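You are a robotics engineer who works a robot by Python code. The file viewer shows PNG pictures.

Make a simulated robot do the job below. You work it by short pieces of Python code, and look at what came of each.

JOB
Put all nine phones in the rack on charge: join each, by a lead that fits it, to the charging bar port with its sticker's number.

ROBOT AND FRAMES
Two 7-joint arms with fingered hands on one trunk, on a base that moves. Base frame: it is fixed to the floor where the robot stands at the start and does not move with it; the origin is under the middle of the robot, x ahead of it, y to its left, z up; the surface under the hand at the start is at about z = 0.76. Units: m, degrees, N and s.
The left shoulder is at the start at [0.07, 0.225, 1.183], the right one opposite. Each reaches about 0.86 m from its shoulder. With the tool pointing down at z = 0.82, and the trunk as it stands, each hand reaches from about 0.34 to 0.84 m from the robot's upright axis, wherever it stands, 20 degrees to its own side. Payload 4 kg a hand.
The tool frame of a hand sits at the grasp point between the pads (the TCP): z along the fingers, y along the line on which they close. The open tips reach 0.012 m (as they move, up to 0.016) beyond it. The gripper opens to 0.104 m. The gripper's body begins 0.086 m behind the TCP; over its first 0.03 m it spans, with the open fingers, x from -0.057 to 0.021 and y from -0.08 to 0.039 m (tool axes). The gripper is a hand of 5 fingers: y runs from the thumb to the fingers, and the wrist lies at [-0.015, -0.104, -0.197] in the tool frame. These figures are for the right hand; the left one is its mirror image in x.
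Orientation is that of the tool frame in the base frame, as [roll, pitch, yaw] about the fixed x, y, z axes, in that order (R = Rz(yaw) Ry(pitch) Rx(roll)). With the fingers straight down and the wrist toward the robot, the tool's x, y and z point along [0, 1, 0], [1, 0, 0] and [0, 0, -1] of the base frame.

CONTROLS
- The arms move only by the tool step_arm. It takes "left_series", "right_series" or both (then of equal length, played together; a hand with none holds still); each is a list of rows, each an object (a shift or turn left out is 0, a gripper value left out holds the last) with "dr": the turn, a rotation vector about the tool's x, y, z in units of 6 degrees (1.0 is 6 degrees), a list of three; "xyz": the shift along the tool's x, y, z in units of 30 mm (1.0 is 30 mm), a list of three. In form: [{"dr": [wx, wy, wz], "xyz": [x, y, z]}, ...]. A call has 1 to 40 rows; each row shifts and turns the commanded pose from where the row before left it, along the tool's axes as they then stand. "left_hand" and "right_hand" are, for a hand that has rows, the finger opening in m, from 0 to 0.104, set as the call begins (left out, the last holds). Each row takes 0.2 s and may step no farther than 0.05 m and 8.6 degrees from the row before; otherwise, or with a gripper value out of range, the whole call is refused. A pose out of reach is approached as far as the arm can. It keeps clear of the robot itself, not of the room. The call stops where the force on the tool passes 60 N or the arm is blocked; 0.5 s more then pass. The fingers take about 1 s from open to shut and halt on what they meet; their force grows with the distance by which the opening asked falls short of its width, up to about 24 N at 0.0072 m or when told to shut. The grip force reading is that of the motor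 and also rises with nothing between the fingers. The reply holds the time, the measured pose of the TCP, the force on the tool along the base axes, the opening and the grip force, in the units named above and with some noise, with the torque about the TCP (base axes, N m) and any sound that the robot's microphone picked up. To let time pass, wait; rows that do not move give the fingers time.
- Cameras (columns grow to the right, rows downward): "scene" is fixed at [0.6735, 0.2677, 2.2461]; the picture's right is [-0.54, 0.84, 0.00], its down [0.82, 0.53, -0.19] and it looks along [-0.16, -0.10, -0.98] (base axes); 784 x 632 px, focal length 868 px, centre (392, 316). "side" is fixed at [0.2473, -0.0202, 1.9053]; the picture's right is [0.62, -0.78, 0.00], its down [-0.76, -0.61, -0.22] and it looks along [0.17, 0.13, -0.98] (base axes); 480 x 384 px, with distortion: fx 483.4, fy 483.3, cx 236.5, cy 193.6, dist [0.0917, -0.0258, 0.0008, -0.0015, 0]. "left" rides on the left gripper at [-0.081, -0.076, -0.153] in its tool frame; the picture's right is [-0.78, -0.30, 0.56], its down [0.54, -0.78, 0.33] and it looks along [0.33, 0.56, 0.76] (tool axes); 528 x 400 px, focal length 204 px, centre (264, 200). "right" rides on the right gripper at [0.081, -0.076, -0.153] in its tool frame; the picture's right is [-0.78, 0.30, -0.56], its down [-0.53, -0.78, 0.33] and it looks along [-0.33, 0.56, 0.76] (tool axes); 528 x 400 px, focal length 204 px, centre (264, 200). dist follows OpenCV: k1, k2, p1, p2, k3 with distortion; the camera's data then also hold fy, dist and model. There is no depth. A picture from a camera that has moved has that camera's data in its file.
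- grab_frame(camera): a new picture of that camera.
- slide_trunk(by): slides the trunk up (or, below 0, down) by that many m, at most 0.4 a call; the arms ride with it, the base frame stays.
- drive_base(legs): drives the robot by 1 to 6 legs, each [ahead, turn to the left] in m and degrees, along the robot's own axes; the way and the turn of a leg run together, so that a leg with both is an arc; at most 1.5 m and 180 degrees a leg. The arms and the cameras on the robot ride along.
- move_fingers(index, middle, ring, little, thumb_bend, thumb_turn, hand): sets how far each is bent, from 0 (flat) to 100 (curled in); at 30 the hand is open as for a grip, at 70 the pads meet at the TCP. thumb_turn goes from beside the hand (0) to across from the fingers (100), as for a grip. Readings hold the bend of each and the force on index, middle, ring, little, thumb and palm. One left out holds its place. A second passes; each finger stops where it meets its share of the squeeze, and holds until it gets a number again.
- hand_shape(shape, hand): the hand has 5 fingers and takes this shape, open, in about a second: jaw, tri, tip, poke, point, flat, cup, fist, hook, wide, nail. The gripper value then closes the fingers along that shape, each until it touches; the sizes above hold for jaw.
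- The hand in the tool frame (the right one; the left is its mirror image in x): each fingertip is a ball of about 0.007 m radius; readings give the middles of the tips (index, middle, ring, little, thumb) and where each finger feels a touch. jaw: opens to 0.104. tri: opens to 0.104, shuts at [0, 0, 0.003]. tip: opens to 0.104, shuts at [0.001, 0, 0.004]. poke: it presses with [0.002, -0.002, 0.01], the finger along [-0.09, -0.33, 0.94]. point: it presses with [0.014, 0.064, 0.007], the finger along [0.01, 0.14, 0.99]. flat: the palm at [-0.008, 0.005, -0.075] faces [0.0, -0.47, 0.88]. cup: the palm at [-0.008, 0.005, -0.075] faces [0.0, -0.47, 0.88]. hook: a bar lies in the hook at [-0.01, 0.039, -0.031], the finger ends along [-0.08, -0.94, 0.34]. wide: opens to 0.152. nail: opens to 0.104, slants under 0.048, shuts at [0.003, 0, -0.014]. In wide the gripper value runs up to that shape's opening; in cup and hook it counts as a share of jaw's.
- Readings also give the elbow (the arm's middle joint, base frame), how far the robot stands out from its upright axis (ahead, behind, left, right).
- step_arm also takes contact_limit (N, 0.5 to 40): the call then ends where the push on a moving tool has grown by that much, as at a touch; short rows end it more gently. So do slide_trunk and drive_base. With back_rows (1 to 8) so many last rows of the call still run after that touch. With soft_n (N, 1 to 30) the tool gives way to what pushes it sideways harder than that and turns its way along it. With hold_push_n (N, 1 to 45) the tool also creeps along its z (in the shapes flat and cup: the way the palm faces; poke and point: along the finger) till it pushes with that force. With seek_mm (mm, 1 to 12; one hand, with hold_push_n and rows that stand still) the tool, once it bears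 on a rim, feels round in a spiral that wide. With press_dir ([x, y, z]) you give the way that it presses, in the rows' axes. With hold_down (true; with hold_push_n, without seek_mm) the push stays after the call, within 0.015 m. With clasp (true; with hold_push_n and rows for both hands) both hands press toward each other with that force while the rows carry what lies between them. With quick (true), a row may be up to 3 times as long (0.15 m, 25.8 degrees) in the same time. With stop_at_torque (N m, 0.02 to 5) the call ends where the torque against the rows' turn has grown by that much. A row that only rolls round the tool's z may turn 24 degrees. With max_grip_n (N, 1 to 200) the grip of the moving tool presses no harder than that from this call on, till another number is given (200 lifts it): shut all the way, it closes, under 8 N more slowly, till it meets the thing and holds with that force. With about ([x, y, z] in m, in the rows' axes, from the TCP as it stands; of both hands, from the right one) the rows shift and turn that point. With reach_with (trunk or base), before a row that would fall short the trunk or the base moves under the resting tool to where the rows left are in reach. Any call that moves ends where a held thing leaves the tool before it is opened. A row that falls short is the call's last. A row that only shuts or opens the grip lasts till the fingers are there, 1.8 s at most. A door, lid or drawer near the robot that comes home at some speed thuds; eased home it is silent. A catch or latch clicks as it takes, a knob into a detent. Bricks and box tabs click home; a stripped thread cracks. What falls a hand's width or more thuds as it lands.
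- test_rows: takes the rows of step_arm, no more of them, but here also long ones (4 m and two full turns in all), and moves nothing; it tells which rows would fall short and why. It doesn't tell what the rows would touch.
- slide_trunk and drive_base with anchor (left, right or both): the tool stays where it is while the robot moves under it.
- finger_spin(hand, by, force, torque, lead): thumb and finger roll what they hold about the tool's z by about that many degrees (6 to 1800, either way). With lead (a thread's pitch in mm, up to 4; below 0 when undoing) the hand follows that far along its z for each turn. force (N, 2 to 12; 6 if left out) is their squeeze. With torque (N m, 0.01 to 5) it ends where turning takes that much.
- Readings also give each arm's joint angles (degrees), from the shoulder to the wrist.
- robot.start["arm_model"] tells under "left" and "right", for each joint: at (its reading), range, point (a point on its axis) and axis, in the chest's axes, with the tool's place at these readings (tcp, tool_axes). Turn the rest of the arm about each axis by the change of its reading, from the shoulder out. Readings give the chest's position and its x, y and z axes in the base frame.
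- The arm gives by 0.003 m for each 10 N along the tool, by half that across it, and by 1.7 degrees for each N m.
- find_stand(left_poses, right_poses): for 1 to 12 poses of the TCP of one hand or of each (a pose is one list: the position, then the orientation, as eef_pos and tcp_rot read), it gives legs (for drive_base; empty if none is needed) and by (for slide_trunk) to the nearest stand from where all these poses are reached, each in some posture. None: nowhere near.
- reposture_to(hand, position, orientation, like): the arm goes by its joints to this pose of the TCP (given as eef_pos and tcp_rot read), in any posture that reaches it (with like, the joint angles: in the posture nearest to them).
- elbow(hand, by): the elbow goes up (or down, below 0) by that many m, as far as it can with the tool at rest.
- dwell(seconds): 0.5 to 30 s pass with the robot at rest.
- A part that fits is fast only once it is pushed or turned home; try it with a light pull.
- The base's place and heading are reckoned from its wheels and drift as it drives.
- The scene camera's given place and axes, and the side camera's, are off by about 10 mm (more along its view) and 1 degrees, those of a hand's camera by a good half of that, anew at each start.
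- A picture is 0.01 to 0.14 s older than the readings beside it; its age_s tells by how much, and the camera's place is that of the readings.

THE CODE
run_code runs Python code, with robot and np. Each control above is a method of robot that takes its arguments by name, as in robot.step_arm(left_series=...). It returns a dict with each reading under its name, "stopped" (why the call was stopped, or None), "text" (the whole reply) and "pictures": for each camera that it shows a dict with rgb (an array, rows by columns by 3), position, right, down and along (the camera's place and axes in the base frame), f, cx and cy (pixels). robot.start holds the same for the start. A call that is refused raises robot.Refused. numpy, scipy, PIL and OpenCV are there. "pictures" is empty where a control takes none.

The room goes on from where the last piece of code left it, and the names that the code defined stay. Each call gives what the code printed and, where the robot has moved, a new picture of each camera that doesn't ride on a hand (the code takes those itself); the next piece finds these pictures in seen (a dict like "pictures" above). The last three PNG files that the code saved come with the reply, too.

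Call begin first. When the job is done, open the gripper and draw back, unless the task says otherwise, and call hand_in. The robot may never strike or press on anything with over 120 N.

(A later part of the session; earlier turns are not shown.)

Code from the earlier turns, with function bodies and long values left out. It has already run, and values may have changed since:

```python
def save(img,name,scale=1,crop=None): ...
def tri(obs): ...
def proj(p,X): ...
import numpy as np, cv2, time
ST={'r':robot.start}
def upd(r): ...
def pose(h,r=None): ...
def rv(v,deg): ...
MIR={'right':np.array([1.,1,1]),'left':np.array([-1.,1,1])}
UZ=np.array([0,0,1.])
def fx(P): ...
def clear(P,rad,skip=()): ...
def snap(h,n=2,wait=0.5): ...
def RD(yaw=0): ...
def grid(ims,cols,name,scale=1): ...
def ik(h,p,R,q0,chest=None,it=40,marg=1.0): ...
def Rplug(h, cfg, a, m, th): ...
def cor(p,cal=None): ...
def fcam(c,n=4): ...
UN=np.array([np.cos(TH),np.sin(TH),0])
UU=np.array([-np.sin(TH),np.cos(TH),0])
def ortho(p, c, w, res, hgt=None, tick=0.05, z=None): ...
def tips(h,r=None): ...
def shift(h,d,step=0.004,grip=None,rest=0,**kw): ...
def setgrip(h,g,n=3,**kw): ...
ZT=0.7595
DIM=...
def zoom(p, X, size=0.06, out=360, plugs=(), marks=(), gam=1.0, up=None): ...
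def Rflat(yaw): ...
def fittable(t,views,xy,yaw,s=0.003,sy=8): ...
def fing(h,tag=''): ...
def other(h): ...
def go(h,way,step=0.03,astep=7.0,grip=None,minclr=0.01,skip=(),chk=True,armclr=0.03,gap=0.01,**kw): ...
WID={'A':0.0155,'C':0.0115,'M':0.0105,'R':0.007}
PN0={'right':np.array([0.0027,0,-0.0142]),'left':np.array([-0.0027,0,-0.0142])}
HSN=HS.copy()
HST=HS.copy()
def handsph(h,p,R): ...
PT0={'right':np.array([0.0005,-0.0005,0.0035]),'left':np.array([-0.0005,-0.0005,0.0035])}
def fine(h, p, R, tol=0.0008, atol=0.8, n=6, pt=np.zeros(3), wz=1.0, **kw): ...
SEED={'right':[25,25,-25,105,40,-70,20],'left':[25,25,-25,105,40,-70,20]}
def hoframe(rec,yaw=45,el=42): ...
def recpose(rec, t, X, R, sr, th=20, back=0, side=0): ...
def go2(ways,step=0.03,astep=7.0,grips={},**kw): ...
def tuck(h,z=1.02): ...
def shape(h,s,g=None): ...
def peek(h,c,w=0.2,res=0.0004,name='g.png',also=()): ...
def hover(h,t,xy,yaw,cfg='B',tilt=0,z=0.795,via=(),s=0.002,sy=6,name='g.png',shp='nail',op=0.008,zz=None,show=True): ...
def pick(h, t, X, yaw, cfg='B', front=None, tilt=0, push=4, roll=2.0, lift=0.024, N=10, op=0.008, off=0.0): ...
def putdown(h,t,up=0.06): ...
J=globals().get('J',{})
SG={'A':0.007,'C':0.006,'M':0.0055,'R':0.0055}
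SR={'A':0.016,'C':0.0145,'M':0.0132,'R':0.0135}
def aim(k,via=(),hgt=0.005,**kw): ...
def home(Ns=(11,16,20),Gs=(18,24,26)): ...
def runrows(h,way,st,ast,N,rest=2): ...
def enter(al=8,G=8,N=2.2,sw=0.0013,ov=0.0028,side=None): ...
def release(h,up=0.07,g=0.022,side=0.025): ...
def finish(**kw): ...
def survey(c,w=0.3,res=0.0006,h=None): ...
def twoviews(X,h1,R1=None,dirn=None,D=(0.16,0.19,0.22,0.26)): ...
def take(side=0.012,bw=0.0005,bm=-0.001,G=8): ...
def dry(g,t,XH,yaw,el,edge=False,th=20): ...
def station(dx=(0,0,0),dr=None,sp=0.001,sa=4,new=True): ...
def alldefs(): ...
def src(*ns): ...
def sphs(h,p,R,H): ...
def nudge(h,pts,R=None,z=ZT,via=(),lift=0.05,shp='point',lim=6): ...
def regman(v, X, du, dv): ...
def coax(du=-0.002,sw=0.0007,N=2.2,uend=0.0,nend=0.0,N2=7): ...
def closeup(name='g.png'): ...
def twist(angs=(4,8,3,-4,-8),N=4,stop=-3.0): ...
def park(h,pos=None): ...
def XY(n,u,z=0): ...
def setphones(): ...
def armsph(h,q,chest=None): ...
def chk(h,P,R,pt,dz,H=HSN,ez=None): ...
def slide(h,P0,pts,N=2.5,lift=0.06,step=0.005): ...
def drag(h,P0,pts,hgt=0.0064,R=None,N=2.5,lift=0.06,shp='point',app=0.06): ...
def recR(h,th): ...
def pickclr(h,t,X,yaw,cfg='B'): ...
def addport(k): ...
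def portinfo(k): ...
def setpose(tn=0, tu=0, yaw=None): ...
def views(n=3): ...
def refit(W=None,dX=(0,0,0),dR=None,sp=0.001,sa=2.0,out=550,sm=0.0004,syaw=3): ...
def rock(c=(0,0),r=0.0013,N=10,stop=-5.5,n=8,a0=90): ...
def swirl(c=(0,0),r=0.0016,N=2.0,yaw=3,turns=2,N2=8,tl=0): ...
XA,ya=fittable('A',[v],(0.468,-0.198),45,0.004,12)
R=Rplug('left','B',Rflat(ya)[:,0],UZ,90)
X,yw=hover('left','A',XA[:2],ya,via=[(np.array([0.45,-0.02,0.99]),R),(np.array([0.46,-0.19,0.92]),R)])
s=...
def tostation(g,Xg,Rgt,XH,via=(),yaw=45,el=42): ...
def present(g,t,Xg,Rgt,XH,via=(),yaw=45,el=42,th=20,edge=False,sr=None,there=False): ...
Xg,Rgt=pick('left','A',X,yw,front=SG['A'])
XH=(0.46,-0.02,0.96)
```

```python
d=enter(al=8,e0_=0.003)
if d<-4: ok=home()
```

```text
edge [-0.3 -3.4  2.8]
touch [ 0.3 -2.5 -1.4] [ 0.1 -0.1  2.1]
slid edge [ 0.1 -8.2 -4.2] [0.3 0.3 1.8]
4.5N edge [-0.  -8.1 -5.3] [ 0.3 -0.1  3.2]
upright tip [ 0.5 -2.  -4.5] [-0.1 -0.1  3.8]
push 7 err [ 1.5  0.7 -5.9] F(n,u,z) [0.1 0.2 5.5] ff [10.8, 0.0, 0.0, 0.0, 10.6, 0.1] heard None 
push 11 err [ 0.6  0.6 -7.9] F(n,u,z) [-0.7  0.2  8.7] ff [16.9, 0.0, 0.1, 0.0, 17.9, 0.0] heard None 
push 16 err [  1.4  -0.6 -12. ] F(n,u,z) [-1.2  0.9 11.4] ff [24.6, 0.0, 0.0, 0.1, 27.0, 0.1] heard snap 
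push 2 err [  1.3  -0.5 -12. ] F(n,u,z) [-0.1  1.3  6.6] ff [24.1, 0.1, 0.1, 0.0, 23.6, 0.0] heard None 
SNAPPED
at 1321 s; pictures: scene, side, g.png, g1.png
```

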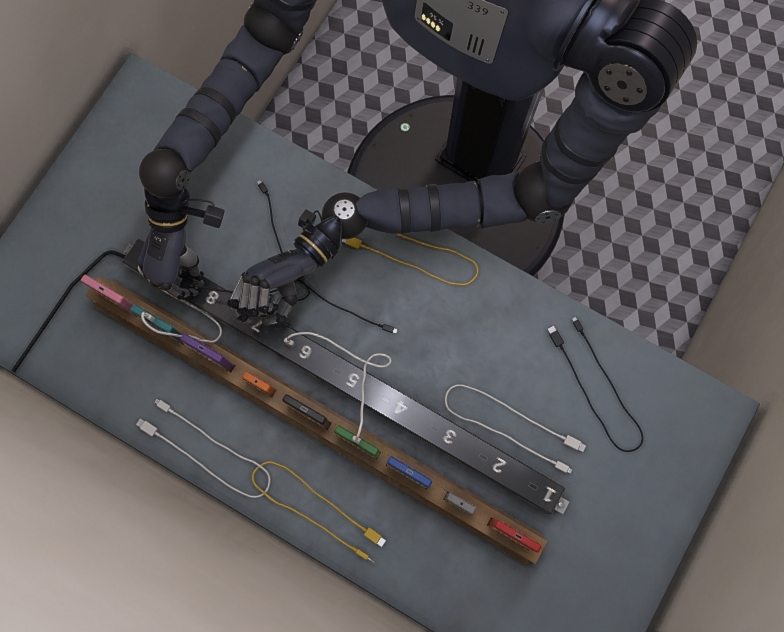

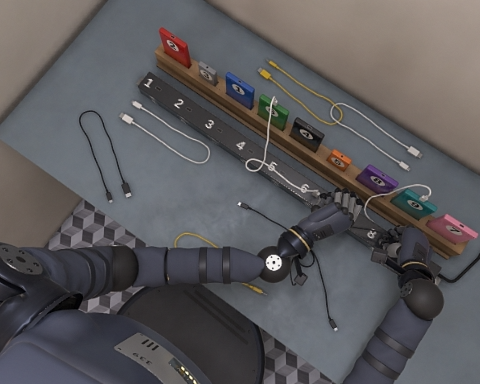

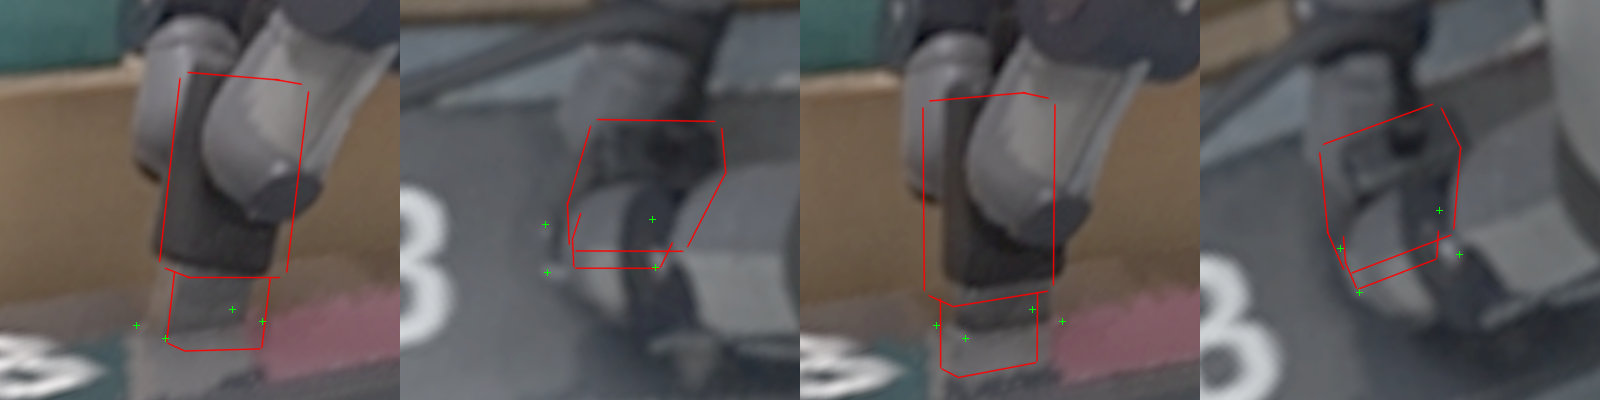

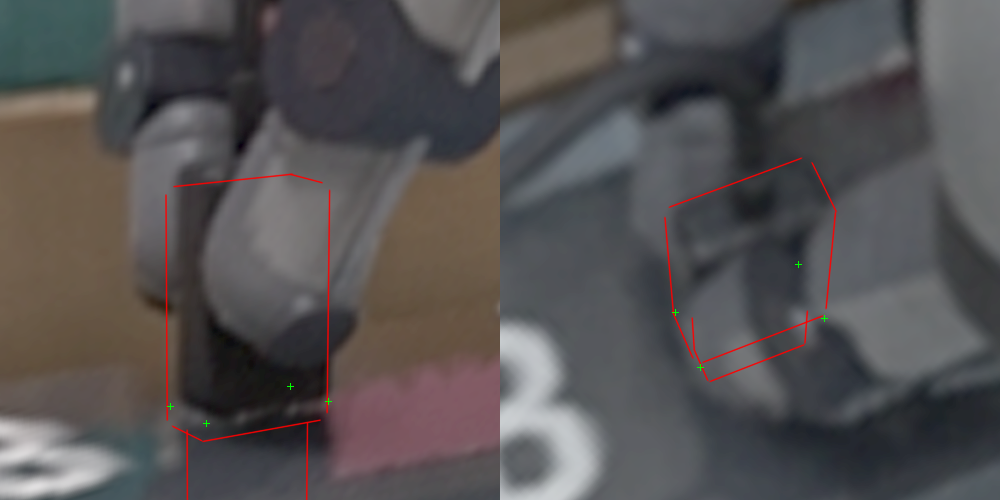

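```python
addport(8); finish(); survey((0.45,-0.08),0.5,0.0008)
```

```text
released None [0.8, 0.1, -0.5] [0.0, 0.1, 0.0, 0.1, 0.0, 0.0] None
at 1334 s; pictures: scene, side, g.png
```

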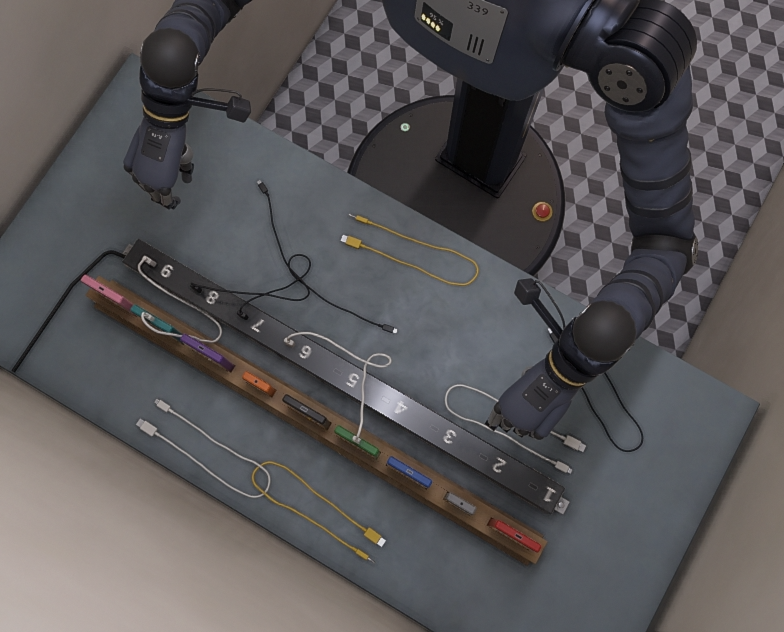

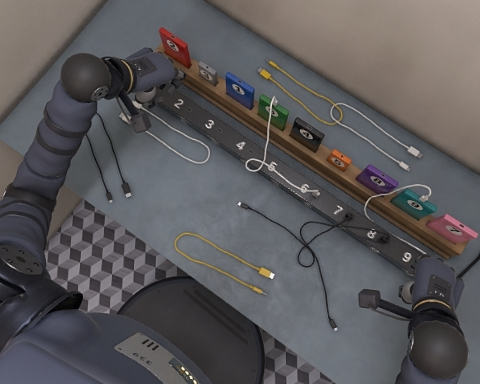

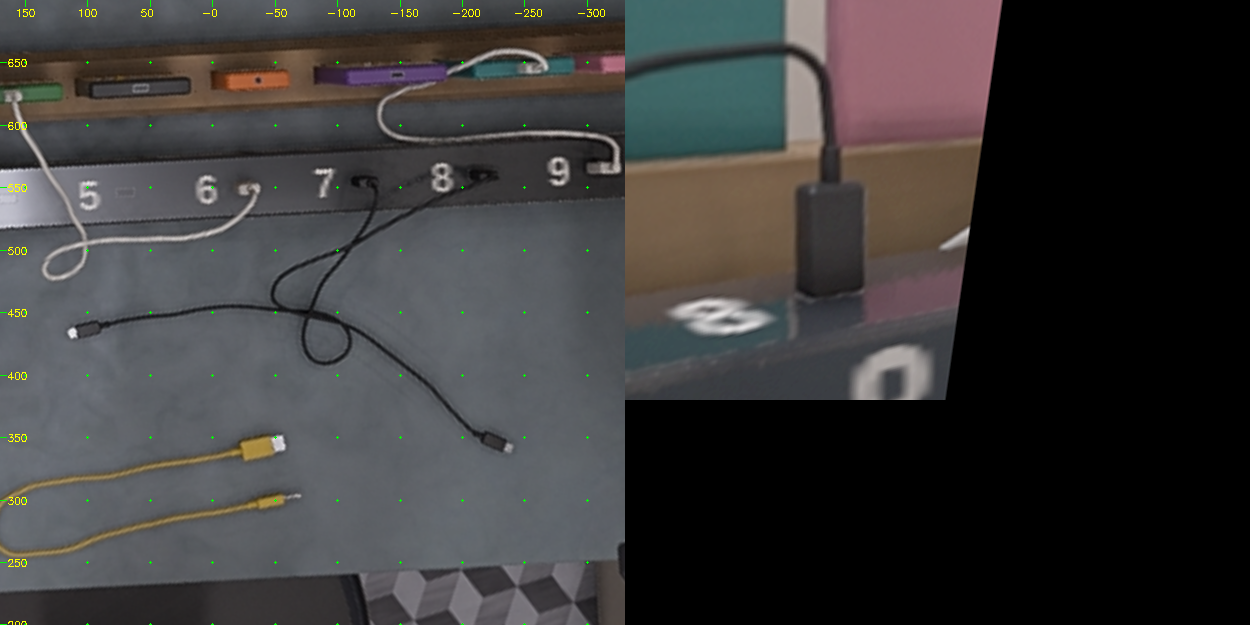

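```python
Rp=rv([0,1,0],-30)
go('right',(np.array([0.50,-0.26,1.10]),Rp@RD(10))); tuck('right',1.0)
go('left',(np.array([0.52,0.35,1.13]),Rp@RD(0))); tuck('left',1.04)
for h in ('left','right'):
    ch=(np.array(ST['r']['chest position'])+[0,0,-0.12],np.eye(3)); q=ST['r'][h+'_joint angles']; p,R=pose(h)
    c=(clear(*armsph(h,q,ch)),clear(*handsph(h,p-UZ*0.12,R))); print(h,q,c); assert min(c[0][0],c[1][0])>0.03
t0=ST['r']['time_s']; r=upd(robot.slide_trunk(by=-0.12)); print(r['time_s']-t0,r['chest position'],r['stopped'])
shape('left','poke'); print(ST['r']['left_fingertips'])
for P in (XY(0.202,0.182),XY(0.216,0.235),XY(0.210,0.277)):
    for tl in (0,6):
        R=rv(UU,tl)@RD(3); B=np.array([-0.002,-0.002,0.004]); p=P+UZ*(ZT+0.0146)-R@B; q,e=ik('left',p,R,SEED['left'],it=120)
        print(tl,q.round(),round(e,4),clear(*sphs('left',p,R,HSN),('table',)),clear(*armsph('left',q)))
```

```text
left [15.7, 26.5, 19.7, 132.6, 31.6, -85.1, 4.8] ((0.0566, 'table', 2), (0.1399, 'blue', 0))
right [9.9, 31.5, 3.3, 139.9, 25.7, -78.4, 12.9] ((0.0952, 'table', 2), (0.1297, 'plugteal', 0))
2.0 [-0.0016, 0.001, 1.1463] None
[[-0.0015, 0.0074, 0.005], [0.0092, -0.0036, -0.0454], [0.0252, -0.0067, -0.0507], [0.0376, -0.0084, -0.0542], [-0.0112, 0.0009, -0.04]]
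0 [ 52.  18. -29.  50.  24. -59.  14.] 0.0 (0.004, 'pluggreen', 15) (0.013, 'blue', 10)
6 [ 58.  15. -30.  40.  28. -61.  11.] 0.0 (0.0141, 'wall', 2) (0.024, 'blue', 9)
0 [ 56.  20. -27.  40.  30. -54.   5.] 0.0 (0.004, 'wall', 2) (0.0202, 'blue', 10)
6 [ 64.  16. -29.  26.  32. -55.   0.] 0.0001 (0.0001, 'wall', 2) (0.0322, 'blue', 9)
0 [ 56.  23. -25.  40.  33. -54.   0.] 0.0 (0.01, 'wall', 2) (0.0223, 'red', 10)
6 [ 64.  19. -27.  25.  35. -55.  -5.] 0.0001 (0.0061, 'wall', 2) (0.0354, 'red', 10)
at 1341 s; pictures: scene, side
```

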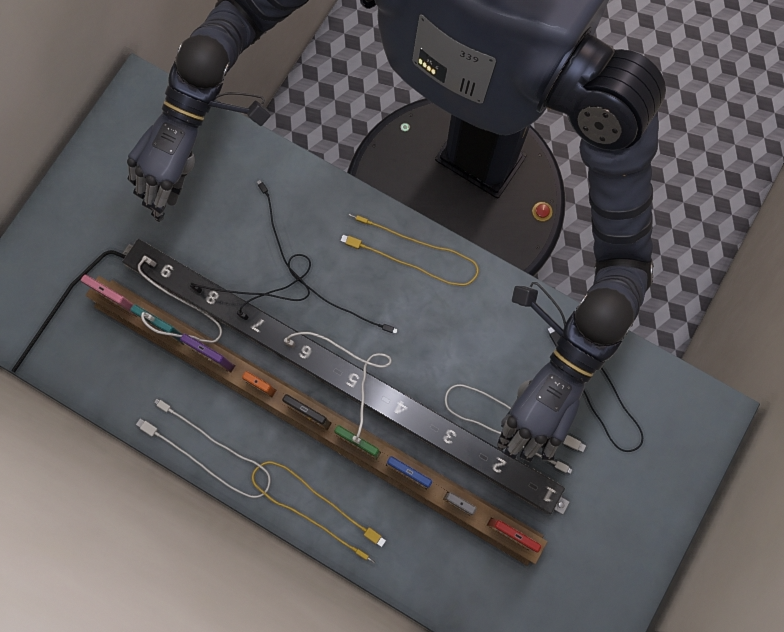

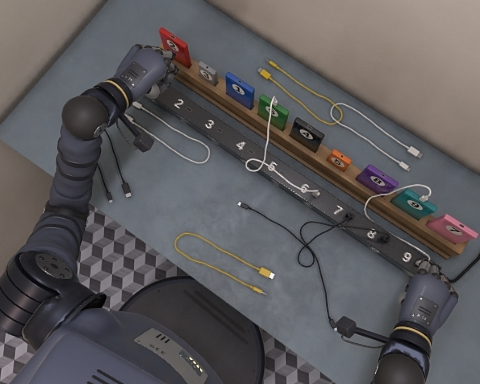

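```python
Rk=rv(UN,-8)@rv(UU,4)@RD(0); print(Rk[:,2])
B=np.array(ST['r']['left_fingertips'][0])
for P in (XY(0.202,0.180),XY(0.216,0.235),XY(0.210,0.277)):
    p=P+UZ*(ZT+0.0146)-Rk@B; q,e=ik('left',p,Rk,SEED['left'],it=120); print(q.round(),round(e,4),clear(*sphs('left',p,Rk,HSN),('table',)),clear(*armsph('left',q)))
go('left',[(XY(0.03,0.28,1.02),rv([0,1,0],-10)@RD(0)),(XY(0.2,0.26,1.0),Rk),(XY(0.2,0.23,0.86),Rk)],step=0.02,minclr=0.008,armclr=0.02)
v=peek('left',XY(0.21,0.2),0.24,0.0004,also=('side',)); print(ST['r']['left_joint angles'],ST['r']['left_elbow'],ST['r']['chest position'])
```

```text
[-0.0625 -0.1423 -0.9879]
[ 53.  19. -26.  46.  37. -60.   6.] 0.0001 (0.0105, 'blue', 13) (0.0167, 'blue', 10)
[ 59.  20. -24.  33.  42. -56.  -5.] 0.0002 (0.0107, 'wall', 2) (0.0304, 'red', 10)
[ 59.  23. -23.  31.  46. -56. -11.] 0.0 (0.0167, 'wall', 2) (0.0185, 'red', 10)
[56.9, 18.2, -9.1, 50.2, 28.4, -73.4, -2.5] [0.341, 0.3263, 0.991] [-0.0012, 0.001, 1.1463]
at 1346 s; pictures: scene, side, g.png
```

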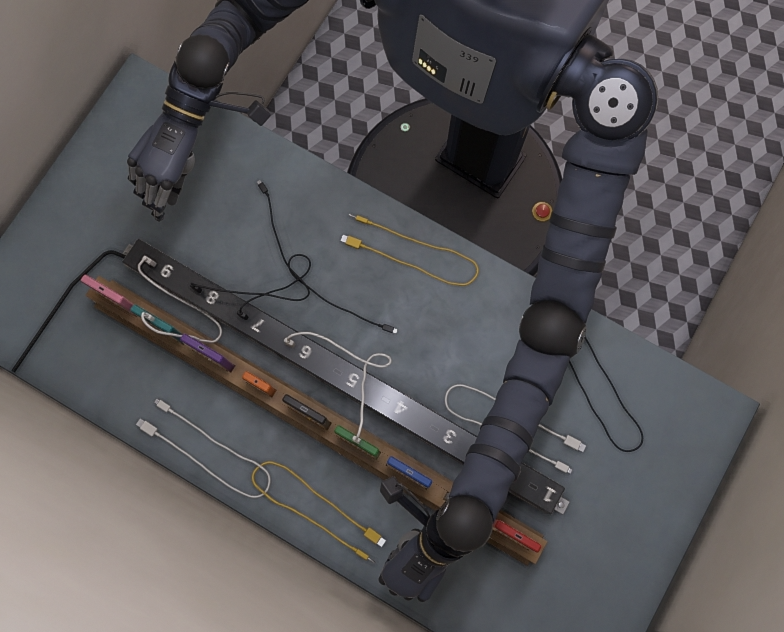

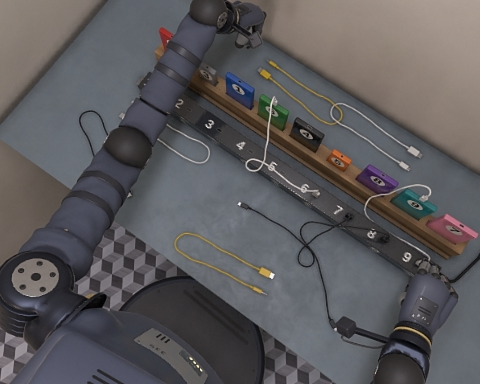

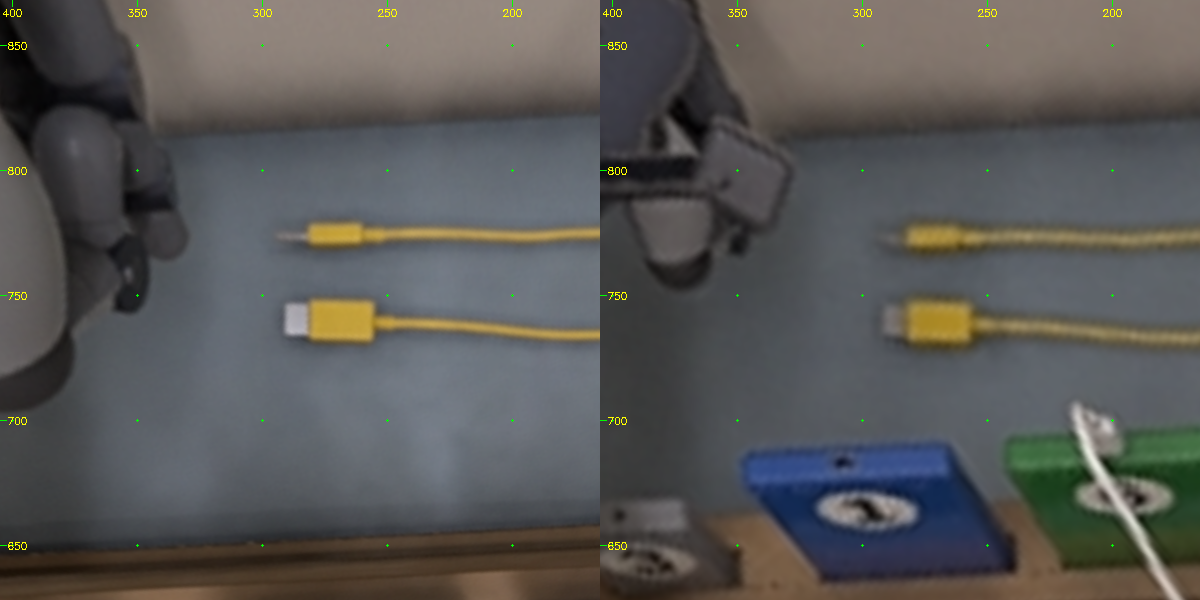

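```python
XA,ya=fittable('A',[v],(0.740,0.268),90,0.002,5); print(XA,ya,XY(0.211,0.277))
upd(robot.elbow(hand='left',by=0.04)); print(ST['r']['left_elbow'])
def armc(h): return clear(*armsph(h,ST['r'][h+'_joint angles'])),clear(*handsph(h,*pose(h)),('table',))
h='left'; B=np.array(ST['r'][h+'_fingertips'][0]); P=np.array([XA[0],XA[1]-0.003,ZT+0.0076+0.007])
go(h,[(P+UZ*0.04-Rk@B,Rk)],minclr=0.005,step=0.015,armclr=0.01); print(armc(h),ST['r']['left_elbow'])
go(h,[(P+UZ*0.012-Rk@B,Rk)],minclr=0.005,step=0.008,armclr=0.008); print(armc(h),ST['r']['left_elbow'])
fine(h,P+UZ*0.005,Rk,0.001,pt=B,wz=0.3,n=5); print(armc(h))
r=shift(h,-UZ*0.008,0.002,contact_limit=1.5); print('down',tips(h)[0],r['stopped'] is not None,armc(h))
slide(h,XA[:2],[(0.746,0.31),(0.7445,0.362)],N=2,lift=0.04,step=0.004); print(armc(h))
v=peek('left',XY(0.21,0.25),0.24,0.0004,also=('side',))
```

```text
[0.7403 0.2687 0.7633] 88.93978869186645 [0.7454 0.3621 0.    ]
[0.3348, 0.384, 1.0271]
((0.0554, 'blue', 10), (0.0205, 'wall', 2)) [0.3409, 0.3561, 1.0049]
!! arm near (0.0271, 'blue', 10)
((0.0271, 'blue', 10), (0.0186, 'blue', 13)) [0.3376, 0.3473, 0.9972]
((0.0223, 'blue', 10), (0.0156, 'blue', 13))
down [0.7402 0.2643 0.7758] True ((0.0194, 'blue', 10), (0.014, 'blue', 13))
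slid [0.7446 0.358  0.7682] [-1.9, -0.1, 4.3] None
((0.0487, 'red', 10), (0.0084, 'wall', 2))
at 1360 s; pictures: scene, side, g.png
```

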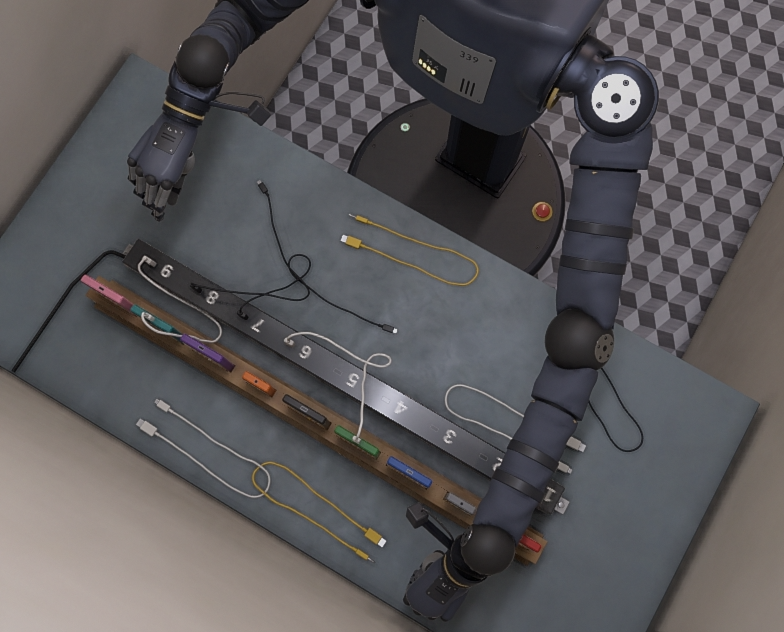

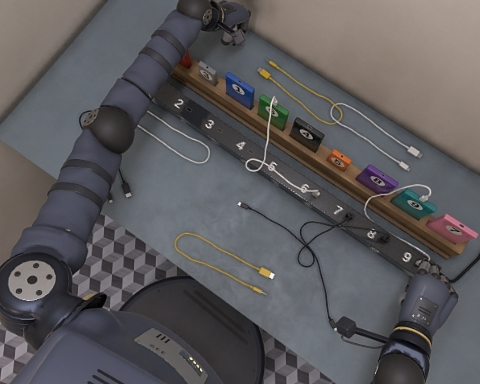

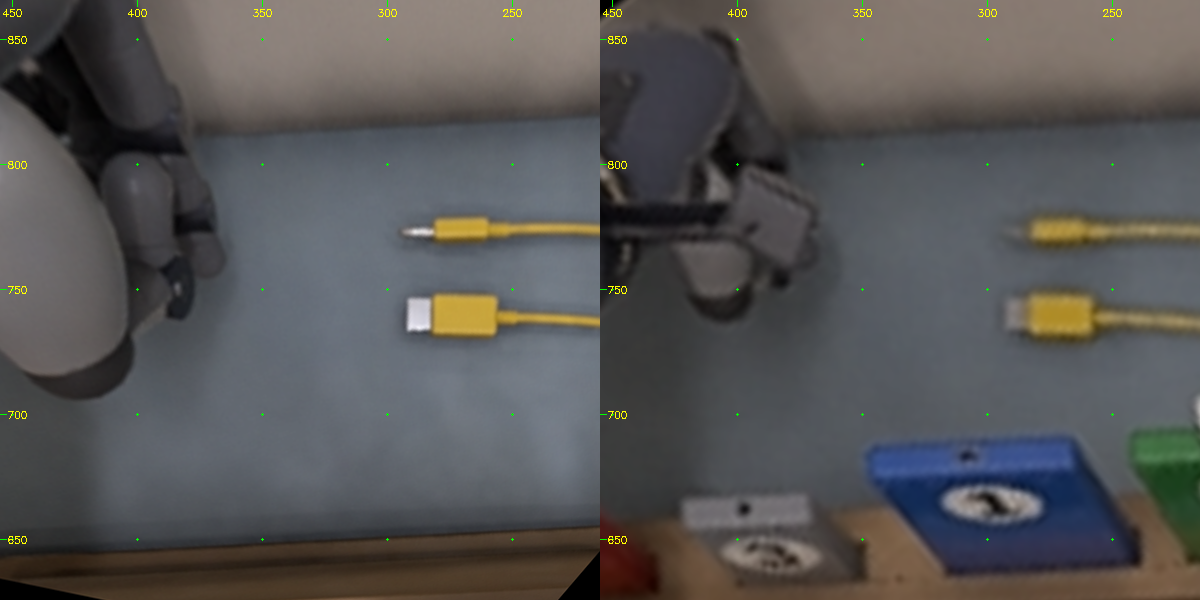

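```python
XA,ya=fittable('A',[v],(0.740,0.269),90,0.002,5); print(XA,ya)
for tn in (8,14,20,26):
  for tu in (0,3):
    Rk2=rv(UN,-tn)@rv(UU,tu)@RD(0); out=[]
    for P in (XA,XY(0.208,0.235),XY(0.210,0.277)):
        p=np.array([P[0],P[1],ZT+0.008])-Rk2@PT0['left']; q,e=ik('left',p,Rk2,ST['r']['left_joint angles'],it=120); out.append((int(q[3]),clear(*sphs('left',p,Rk2,HST),('table',)),clear(*armsph('left',q))))
    print(tn,tu,out)
```

```text
[0.7397 0.2699 0.7633] 88.79103424468526
8 0 [(49, (0.0014, 'blue', 13), (0.0027, 'blue', 11)), (41, (0.0116, 'blue', 15), (0.0185, 'red', 10)), (34, (0.0044, 'red', 14), (0.004, 'red', 10))]
8 3 [(44, (0.0102, 'blue', 14), (0.0091, 'blue', 10)), (35, (0.0177, 'wall', 2), (0.023, 'red', 10)), (26, (0.0136, 'red', 14), (0.0103, 'red', 10))]
14 0 [(46, (0.0047, 'blue', 13), (0.0051, 'blue', 11)), (37, (0.003, 'red', 14), (0.0027, 'red', 10)), (28, (-0.0012, 'red', 14), (-0.0015, 'red', 10))]
14 3 [(41, (0.0121, 'blue', 14), (0.0115, 'blue', 10)), (31, (0.0108, 'red', 14), (0.0078, 'red', 10)), (16, (0.0083, 'red', 14), (0.0054, 'red', 10))]
20 0 [(43, (0.0127, 'blue', 15), (0.0142, 'blue', 11)), (32, (-0.0095, 'red', 14), (-0.01, 'red', 10)), (17, (-0.0085, 'red', 14), (-0.0086, 'red', 11))]
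20 3 [(38, (0.0202, 'blue', 14), (0.0188, 'red', 10)), (24, (0.0003, 'red', 14), (-0.0039, 'red', 10)), (3, (0.0015, 'red', 14), (0.0091, 'red', 10))]
26 0 [(39, (-0.0035, 'red', 14), (-0.0036, 'red', 11)), (25, (-0.0181, 'red', 14), (-0.0193, 'red', 10)), (13, (-0.0168, 'red', 14), (-0.0196, 'red', 11))]
26 3 [(33, (0.0004, 'red', 14), (-0.0012, 'red', 10)), (7, (-0.0074, 'red', 14), (-0.0116, 'red', 10)), (3, (-0.0059, 'red', 14), (-0.0135, 'red', 11))]
at 1360 s; pictures: none, as the robot has not moved
```

```python
h='left'; shift(h,[-0.005,-0.02,0.04],0.015); shape(h,'tip',0.024)
Ra=rv(UN,-16)@rv(UU,2.5)@RD(0); Rb=rv(UN,-2)@rv(UU,2.5)@RD(8); P=np.array([XA[0],XA[1]+0.003,ZT+0.0085]); B=PT0[h]
go(h,[(P+UZ*0.04-Ra@B,Ra)],minclr=0.005,step=0.015,armclr=0.01); print(armc(h),ST['r']['left_elbow'])
go(h,[(P+UZ*0.012-Ra@B,Ra)],minclr=0.005,step=0.008,armclr=0.008,skip=('table',)); fine(h,P+UZ*0.01,Ra,0.001,pt=B,wz=0.3,n=5); print(armc(h))
r=shift(h,-UZ*0.0105,0.002,contact_limit=2); print('down',tips(h)[[0,4]],r['stopped'] is not None,armc(h))
r=setgrip(h,0,5,max_grip_n=5); fing(h)
if min(r[h+'_finger forces'][0],r[h+'_finger forces'][4])>2:
    p,R=pose(h); z=(p+R@B)[2]+0.001
    r=go(h,[(np.array([0.746,0.32,z])-rv(UN,7)@Ra@B,rv(UN,7)@Ra),(np.array([0.7455,0.366,z])-Rb@B,Rb)],minclr=0.004,skip=('table',),step=0.005,astep=1.5,armclr=0.004,contact_limit=6); fing(h); print(armc(h))
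setgrip(h,0.026,3); shift(h,UZ*0.045,0.01)
v=peek('left',XY(0.21,0.25),0.24,0.0004,also=('side',))
```

```text
((0.0459, 'blue', 10), (0.0243, 'wall', 2)) [0.3314, 0.3565, 0.9943]
!! arm near (0.0249, 'blue', 10)
((0.0249, 'blue', 10), (0.0172, 'blue', 13))
down [[0.7573 0.2756 0.7685]
 [0.7195 0.2758 0.7697]] False ((0.0172, 'blue', 10), (0.0168, 'blue', 13))
 t 1370.9 gap 0.0108 ff [5.0, 0.0, 0.1, 0.1, 5.0, 0.0] F [0.6, -0.3, 0.9] tips [-0.0011, 0.0129, 0.0035] [-0.0001, -0.0127, 0.0034] touch [[0.0013, 0.0085, 0.0049], None, None, None, [-0.0002, -0.0074, 0.0047]] pos [0.7394, 0.2763, 0.7729] stop None []
!! arm near (0.025, 'red', 10)
 t 1375.4 gap 0.01 ff [2.9, 0.0, 0.1, 0.1, 4.8, 0.1] F [0.3, -1.2, 2.5] tips [-0.0012, 0.0089, 0.0031] [-0.0011, -0.0079, 0.0018] touch [[-0.0016, 0.0058, 0.0046], None, None, None, [0.0007, -0.007, 0.0094]] pos [0.7469, 0.3662, 0.7771] stop None []
((0.025, 'red', 10), (0.014, 'wall', 2))
at 1379 s; pictures: scene, side, g.png
```

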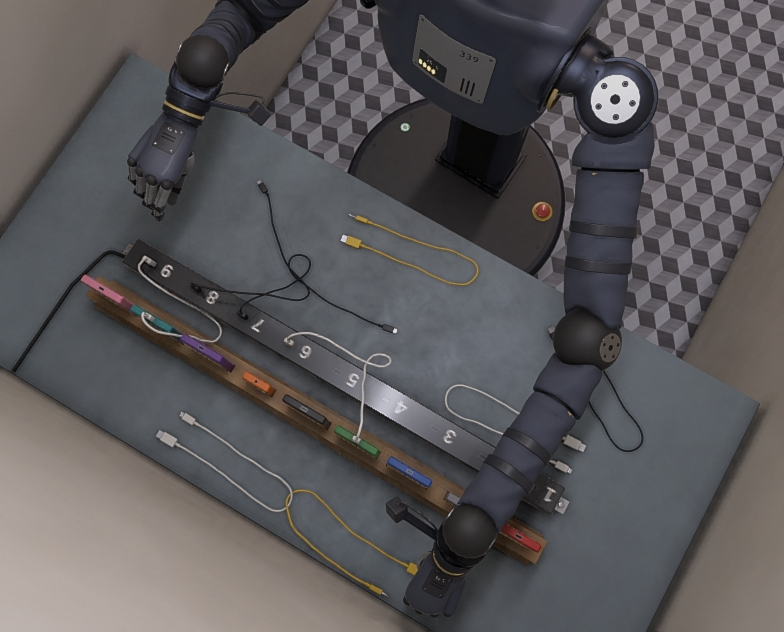

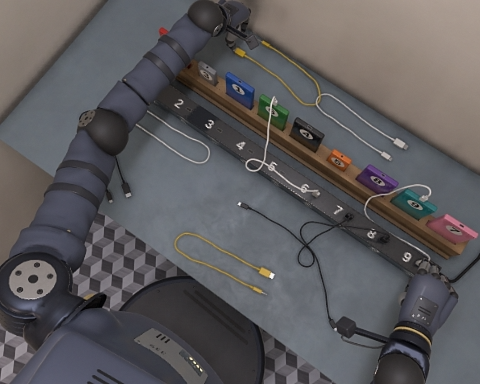

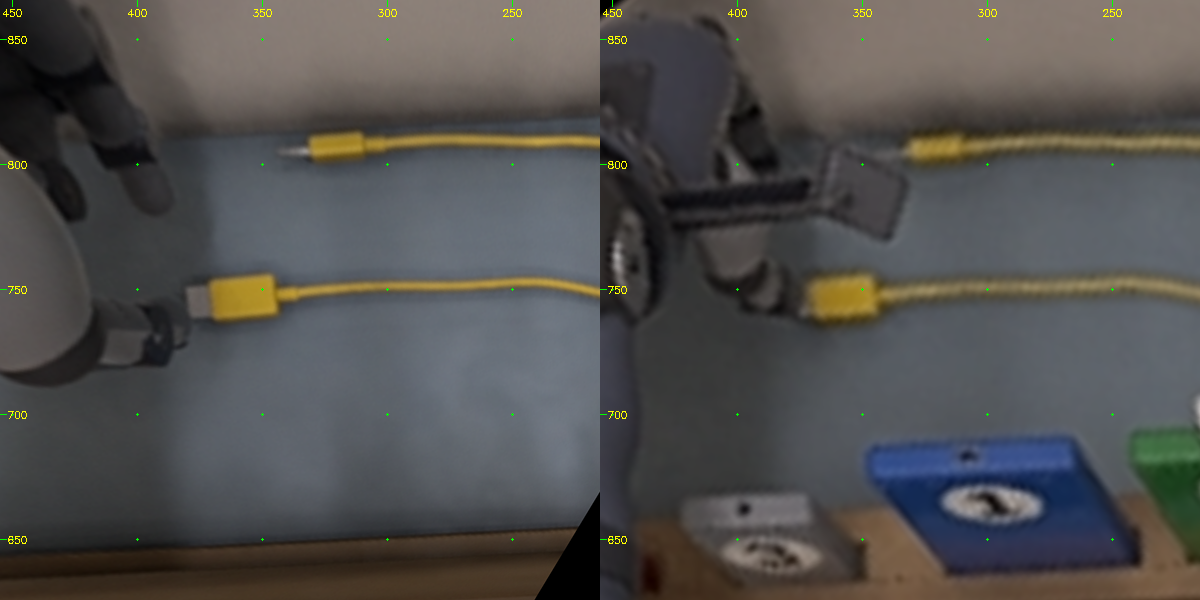

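```python
c=np.array([0.77,0.09,ZT+0.004])
vs=[cor(fcam('scene',6)),cor(fcam('side',6)),cor(snap('left',4,0))]
grid([ortho(v_,c,0.12,0.00025) for v_ in vs],3,'g.png')
```

```text
at 1379 s; pictures: g.png
```

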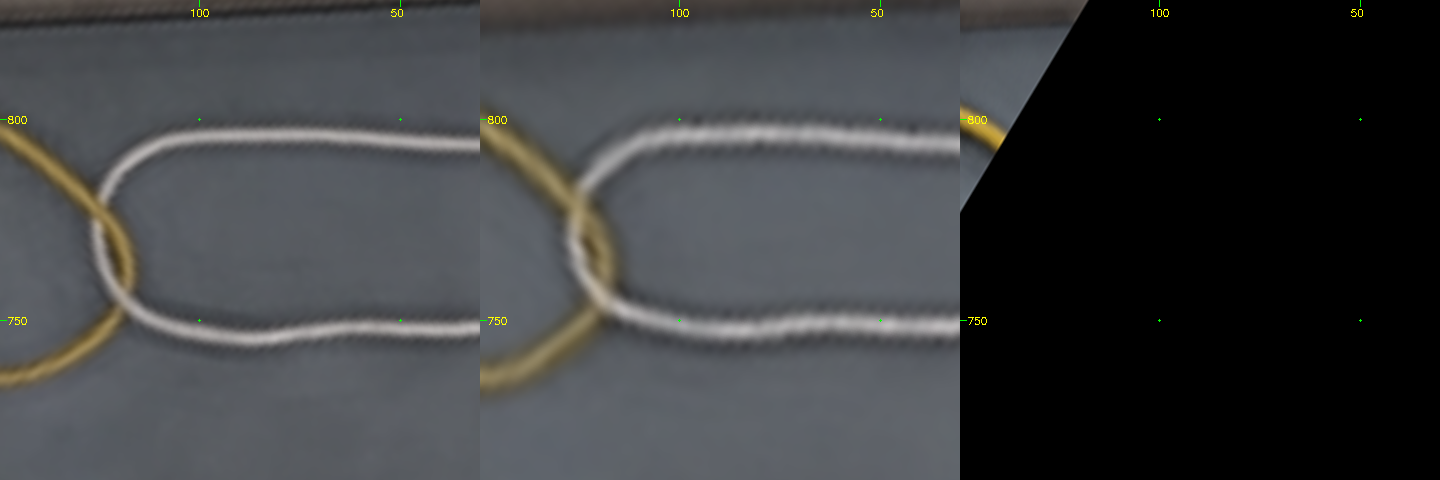

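```python
s='''
def stereo(A,B,va=None,vb=None):
    # two hand-traced polylines (scene, side) -> 3D points
    va=va or cor(fcam('scene',1)); vb=vb or cor(fcam('side',1)); A=np.array(A,float); B=np.array(B,float); out=[]
    t=np.linspace(0,len(B)-1,200); Bd=np.stack([np.interp(t,range(len(B)),B[:,k]) for k in (0,1)],1)
    for i,a in enumerate(A):
        best=None
        for tt,b in zip(t,Bd):
            X=tri([(va,*a),(vb,*b)]); X=np.array(X[0] if isinstance(X,tuple) else X); e=np.linalg.norm(proj(va,X)-a)+np.linalg.norm(proj(vb,X)-b)+0.5*abs(tt/(len(B)-1)-i/(len(A)-1))*len(B)
            if best is None or e<best[0]: best=(e,X)
        out.append(best[1])
    return np.array(out)
'''
open('lib55.py','w').write(s); exec(s)
va=cor(fcam('scene',3)); vb=cor(fcam('side',3))
C3=stereo([(291,338),(305,334),(335,346),(360,361),(375,366),(390,361),(381,353),(366,361),(363,385),(360,420),(357,439)],[(316,193),(300,190),(275,178),(260,167),(250,160),(246,165),(253,171),(264,165),(269,145),(271,115),(274,100)],va,vb)
print(np.c_[C3,fx(C3)[:,:2]].round(3))
```

```text
[[ 0.548 -0.015  0.833 -0.006 -0.089]
 [ 0.532  0.004  0.855 -0.021 -0.069]
 [ 0.521  0.054  0.846 -0.029 -0.019]
 [ 0.518  0.1    0.838 -0.029  0.027]
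 [ 0.513  0.127  0.854 -0.033  0.054]
 [ 0.495  0.143  0.866 -0.05   0.071]
 [ 0.493  0.125  0.872 -0.053  0.053]
 [ 0.516  0.112  0.869 -0.031  0.039]
 [ 0.544  0.122  0.798 -0.002  0.048]
 [ 0.602  0.159  0.926  0.057  0.082]
 [ 0.627  0.172  0.933  0.083  0.093]]
at 1379 s; pictures: none, as the robot has not moved
```

```python
s='''
def hover(h,t,xy,yaw,cfg='B',tilt=0,z=0.795,via=(),s=0.002,sy=6,name='g.png',shp='nail',op=0.008,zz=None,show=True,armclr=0.03,up=0.05):
    a=Rflat(yaw)[:,0]; R=Rplug(h,cfg,a,UZ,90-tilt); G=np.array([xy[0],xy[1],z]); shape(h,shp); P=PN0[h] if shp=='nail' else PT0[h]
    if cfg=='B': G=G+a*0.012
    go(h,list(via)+[(G+UZ*up-R@P,R),(G-R@P,R)],minclr=0.003,skip=('table',),grip=WID[t]+op,armclr=armclr)
    v=cor(snap(h,3)); X,y=fittable(t,[v],xy,yaw,s,sy)
    if show: grid([zoom(v,X,0.07,400,[(t,X,Rflat(y))],up=[1,0,0],gam=0.7),ortho(v,X,0.16,0.0004)],2,name)
    print('plug',X,round(y,1),'q',ST['r'][h+'_joint angles'],'elbow',ST['r'][h+'_elbow'],'pick clearance',pickclr(h,t,X,y,cfg))
    return X,y
def pickclr(h,t,X,yaw,cfg='B',roll=2):
    a=Rflat(yaw)[:,0]; R=Rplug(h,cfg,a,UZ,90); R=min([rv(a,s*roll)@R for s in (1,-1)],key=lambda Q:-Q[2,1]); G=X+a*(DIM[t][0][0]/2-SG[t]); G[2]=ZT+0.008; p=G-R@PN0[h]
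    q,e=ik(h,p,R,ST['r'][h+'_joint angles']); return clear(*sphs(h,p,R,HSN),('table',)),clear(*armsph(h,q))
def sphs(h,p,R,H): return (H[:,:3]*MIR[h])@R.T+p, H[:,3]
def armc(h): return clear(*armsph(h,ST['r'][h+'_joint angles'])),clear(*handsph(h,*pose(h)),('table',))
'''
open('lib56.py','w').write(s); exec(s)
shift('left',[-0.012,0,0.02],0.01); shape('left','nail',0.024); shape('right','tip',0.024)
X,yw=hover('left','A',(0.746,0.357),95,z=0.80,armclr=0.01,up=0.02); print(armc('left'))
print(pickclr('left','A',X,yw+5),pickclr('left','A',X,yw+5,roll=0.5))
```

```text
!! arm near (0.0286, 'red', 10)
plug [0.7469 0.3575 0.7633] 95.1 q [58.4, 28.8, -41.2, 42.3, 43.6, -52.2, 8.7] elbow [0.3311, 0.3707, 1.0063] pick clearance ((0.0017, 'red', 14), (0.0018, 'red', 11))
((0.0286, 'red', 10), (0.0099, 'wall', 2))
((0.0093, 'red', 14), (0.0091, 'red', 10)) ((0.011, 'wall', 2), (0.0106, 'red', 10))
at 1385 s; pictures: scene, side, g.png
```

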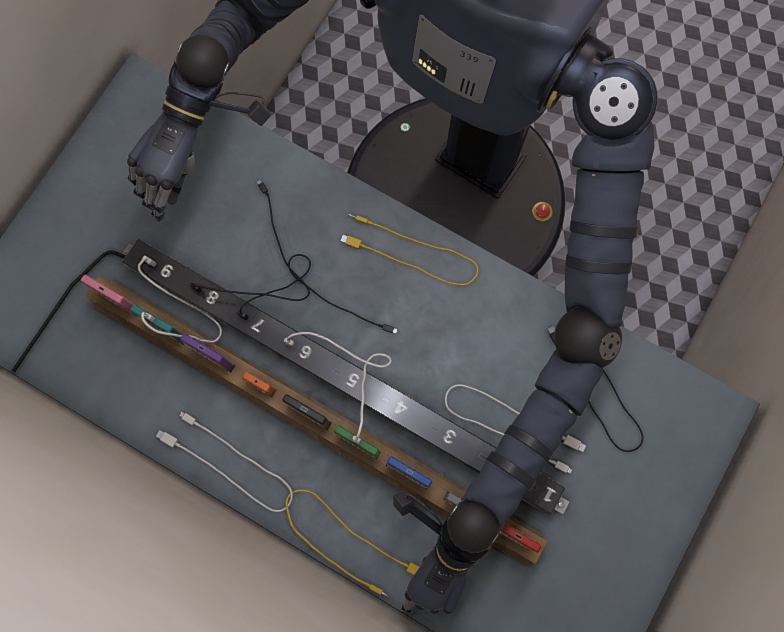

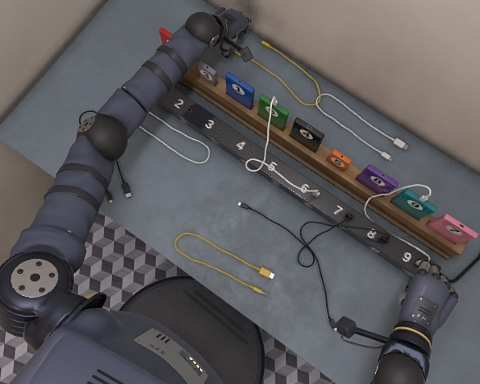

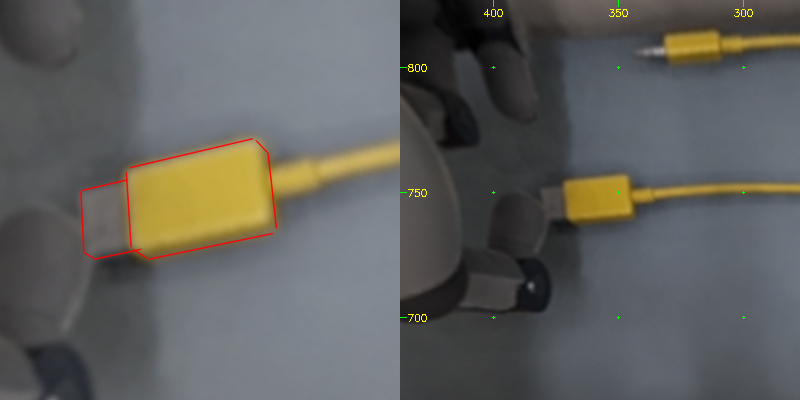

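```python
Xg,Rgt=pick('left','A',X,yw+5,front=SG['A'],roll=1.2); T0=ST['r']['time_s']
p,R=pose('left')
r=go('left',[(p+[-0.005,0.0,0.08],R),(p+[-0.02,0.01,0.18],R)],step=0.02,minclr=0.005,armclr=0.01); fing('left')
f1=fcam('side',1)
r=upd(robot.slide_trunk(by=0.12)); fing('left'); print(ST['r']['time_s']-T0, ST['r']['right_eef_pos'] if 'right_eef_pos' in ST['r'] else '')
grid([f1['rgb'],snap('left',1,0)['rgb']],2,'g.png')
```

```text
!! arm near (0.0155, 'red', 10)
down: along -0.1 across -1.4 tip heights [7.4 8.5] [2.6, 0.0, 0.1, 0.0, 1.6, 0.1]
shut: heights [7.3 8.6] 0.0121 [10.9, 0.0, 0.0, 0.0, 10.1, 0.0] None
lift None 0.0112 [8.2, 0.1, 0.0, 0.0, 8.2, 0.0]
 t 1394.6 gap 0.0113 ff [8.2, 0.0, 0.0, 0.0, 8.3, 0.0] F [0.4, -0.1, -0.4] tips [-0.0043, 0.0119, -0.0127] [-0.0023, -0.0138, -0.015] touch [[-0.0014, 0.0075, -0.009], None, None, None, [-0.002, -0.0092, -0.0117]] pos [0.7279, 0.3773, 0.9527] stop None []
 t 1396.9 gap 0.0113 ff [8.3, 0.1, 0.0, 0.1, 8.3, 0.0] F [-0.8, -1.2, -0.4] tips [-0.0043, 0.0119, -0.0127] [-0.0023, -0.0138, -0.015] touch [[-0.0007, 0.007, -0.01], None, None, None, [-0.0017, -0.0089, -0.0119]] pos [0.7265, 0.376, 1.0715] stop None []
4.900000000000091 [0.4997, -0.2585, 1.0993]
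at 1397 s; pictures: scene, side, g.png
```

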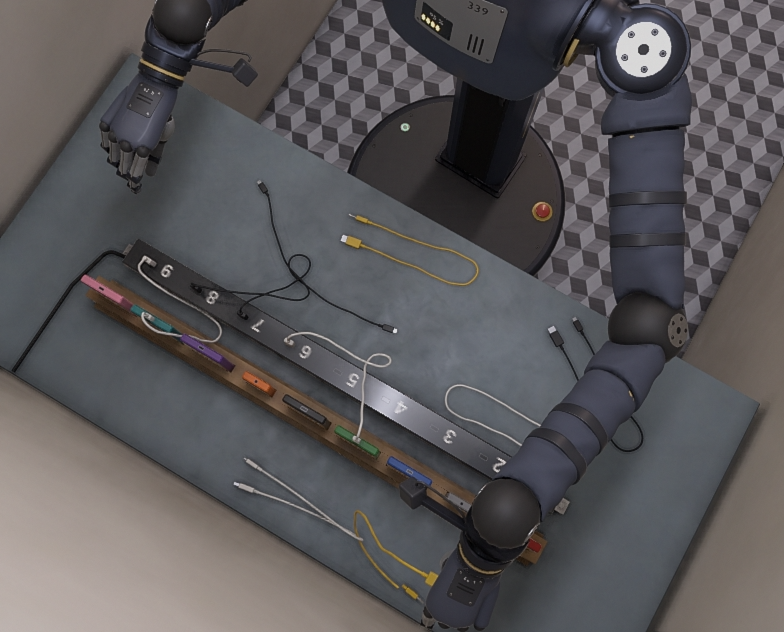

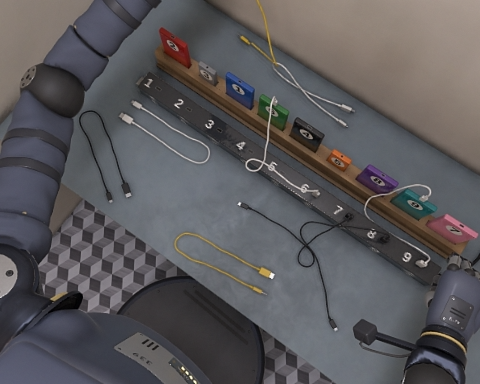

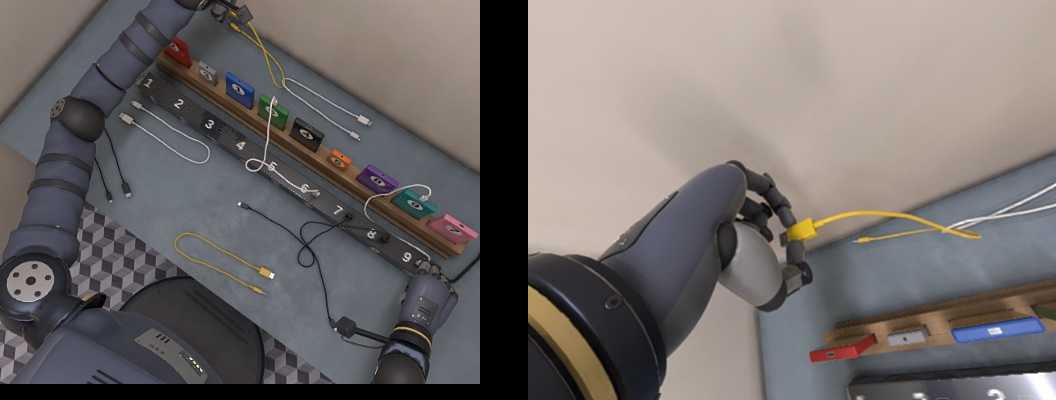

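```python
r=upd(robot.slide_trunk(by=0.14)); fing('left'); print(ST['r']['time_s']-T0)
save(cv2.resize(snap('left',1,0)['rgb'],None,fx=1.6,fy=1.6),'g.png')
```

```text
t 1403.3 gap 0.0108 ff [8.8, 0.0, 0.0, 0.0, 8.7, 0.0] F [0.0, -0.1, -0.5] tips [-0.0044, 0.0123, -0.0145] [-0.0033, -0.0152, -0.0152] touch [[-0.0013, 0.0072, -0.0102], None, None, None, [-0.0022, -0.0091, -0.0126]] pos [0.7284, 0.3749, 1.2118] stop None []
11.299999999999955
at 1404 s; pictures: scene, side, g.png
```

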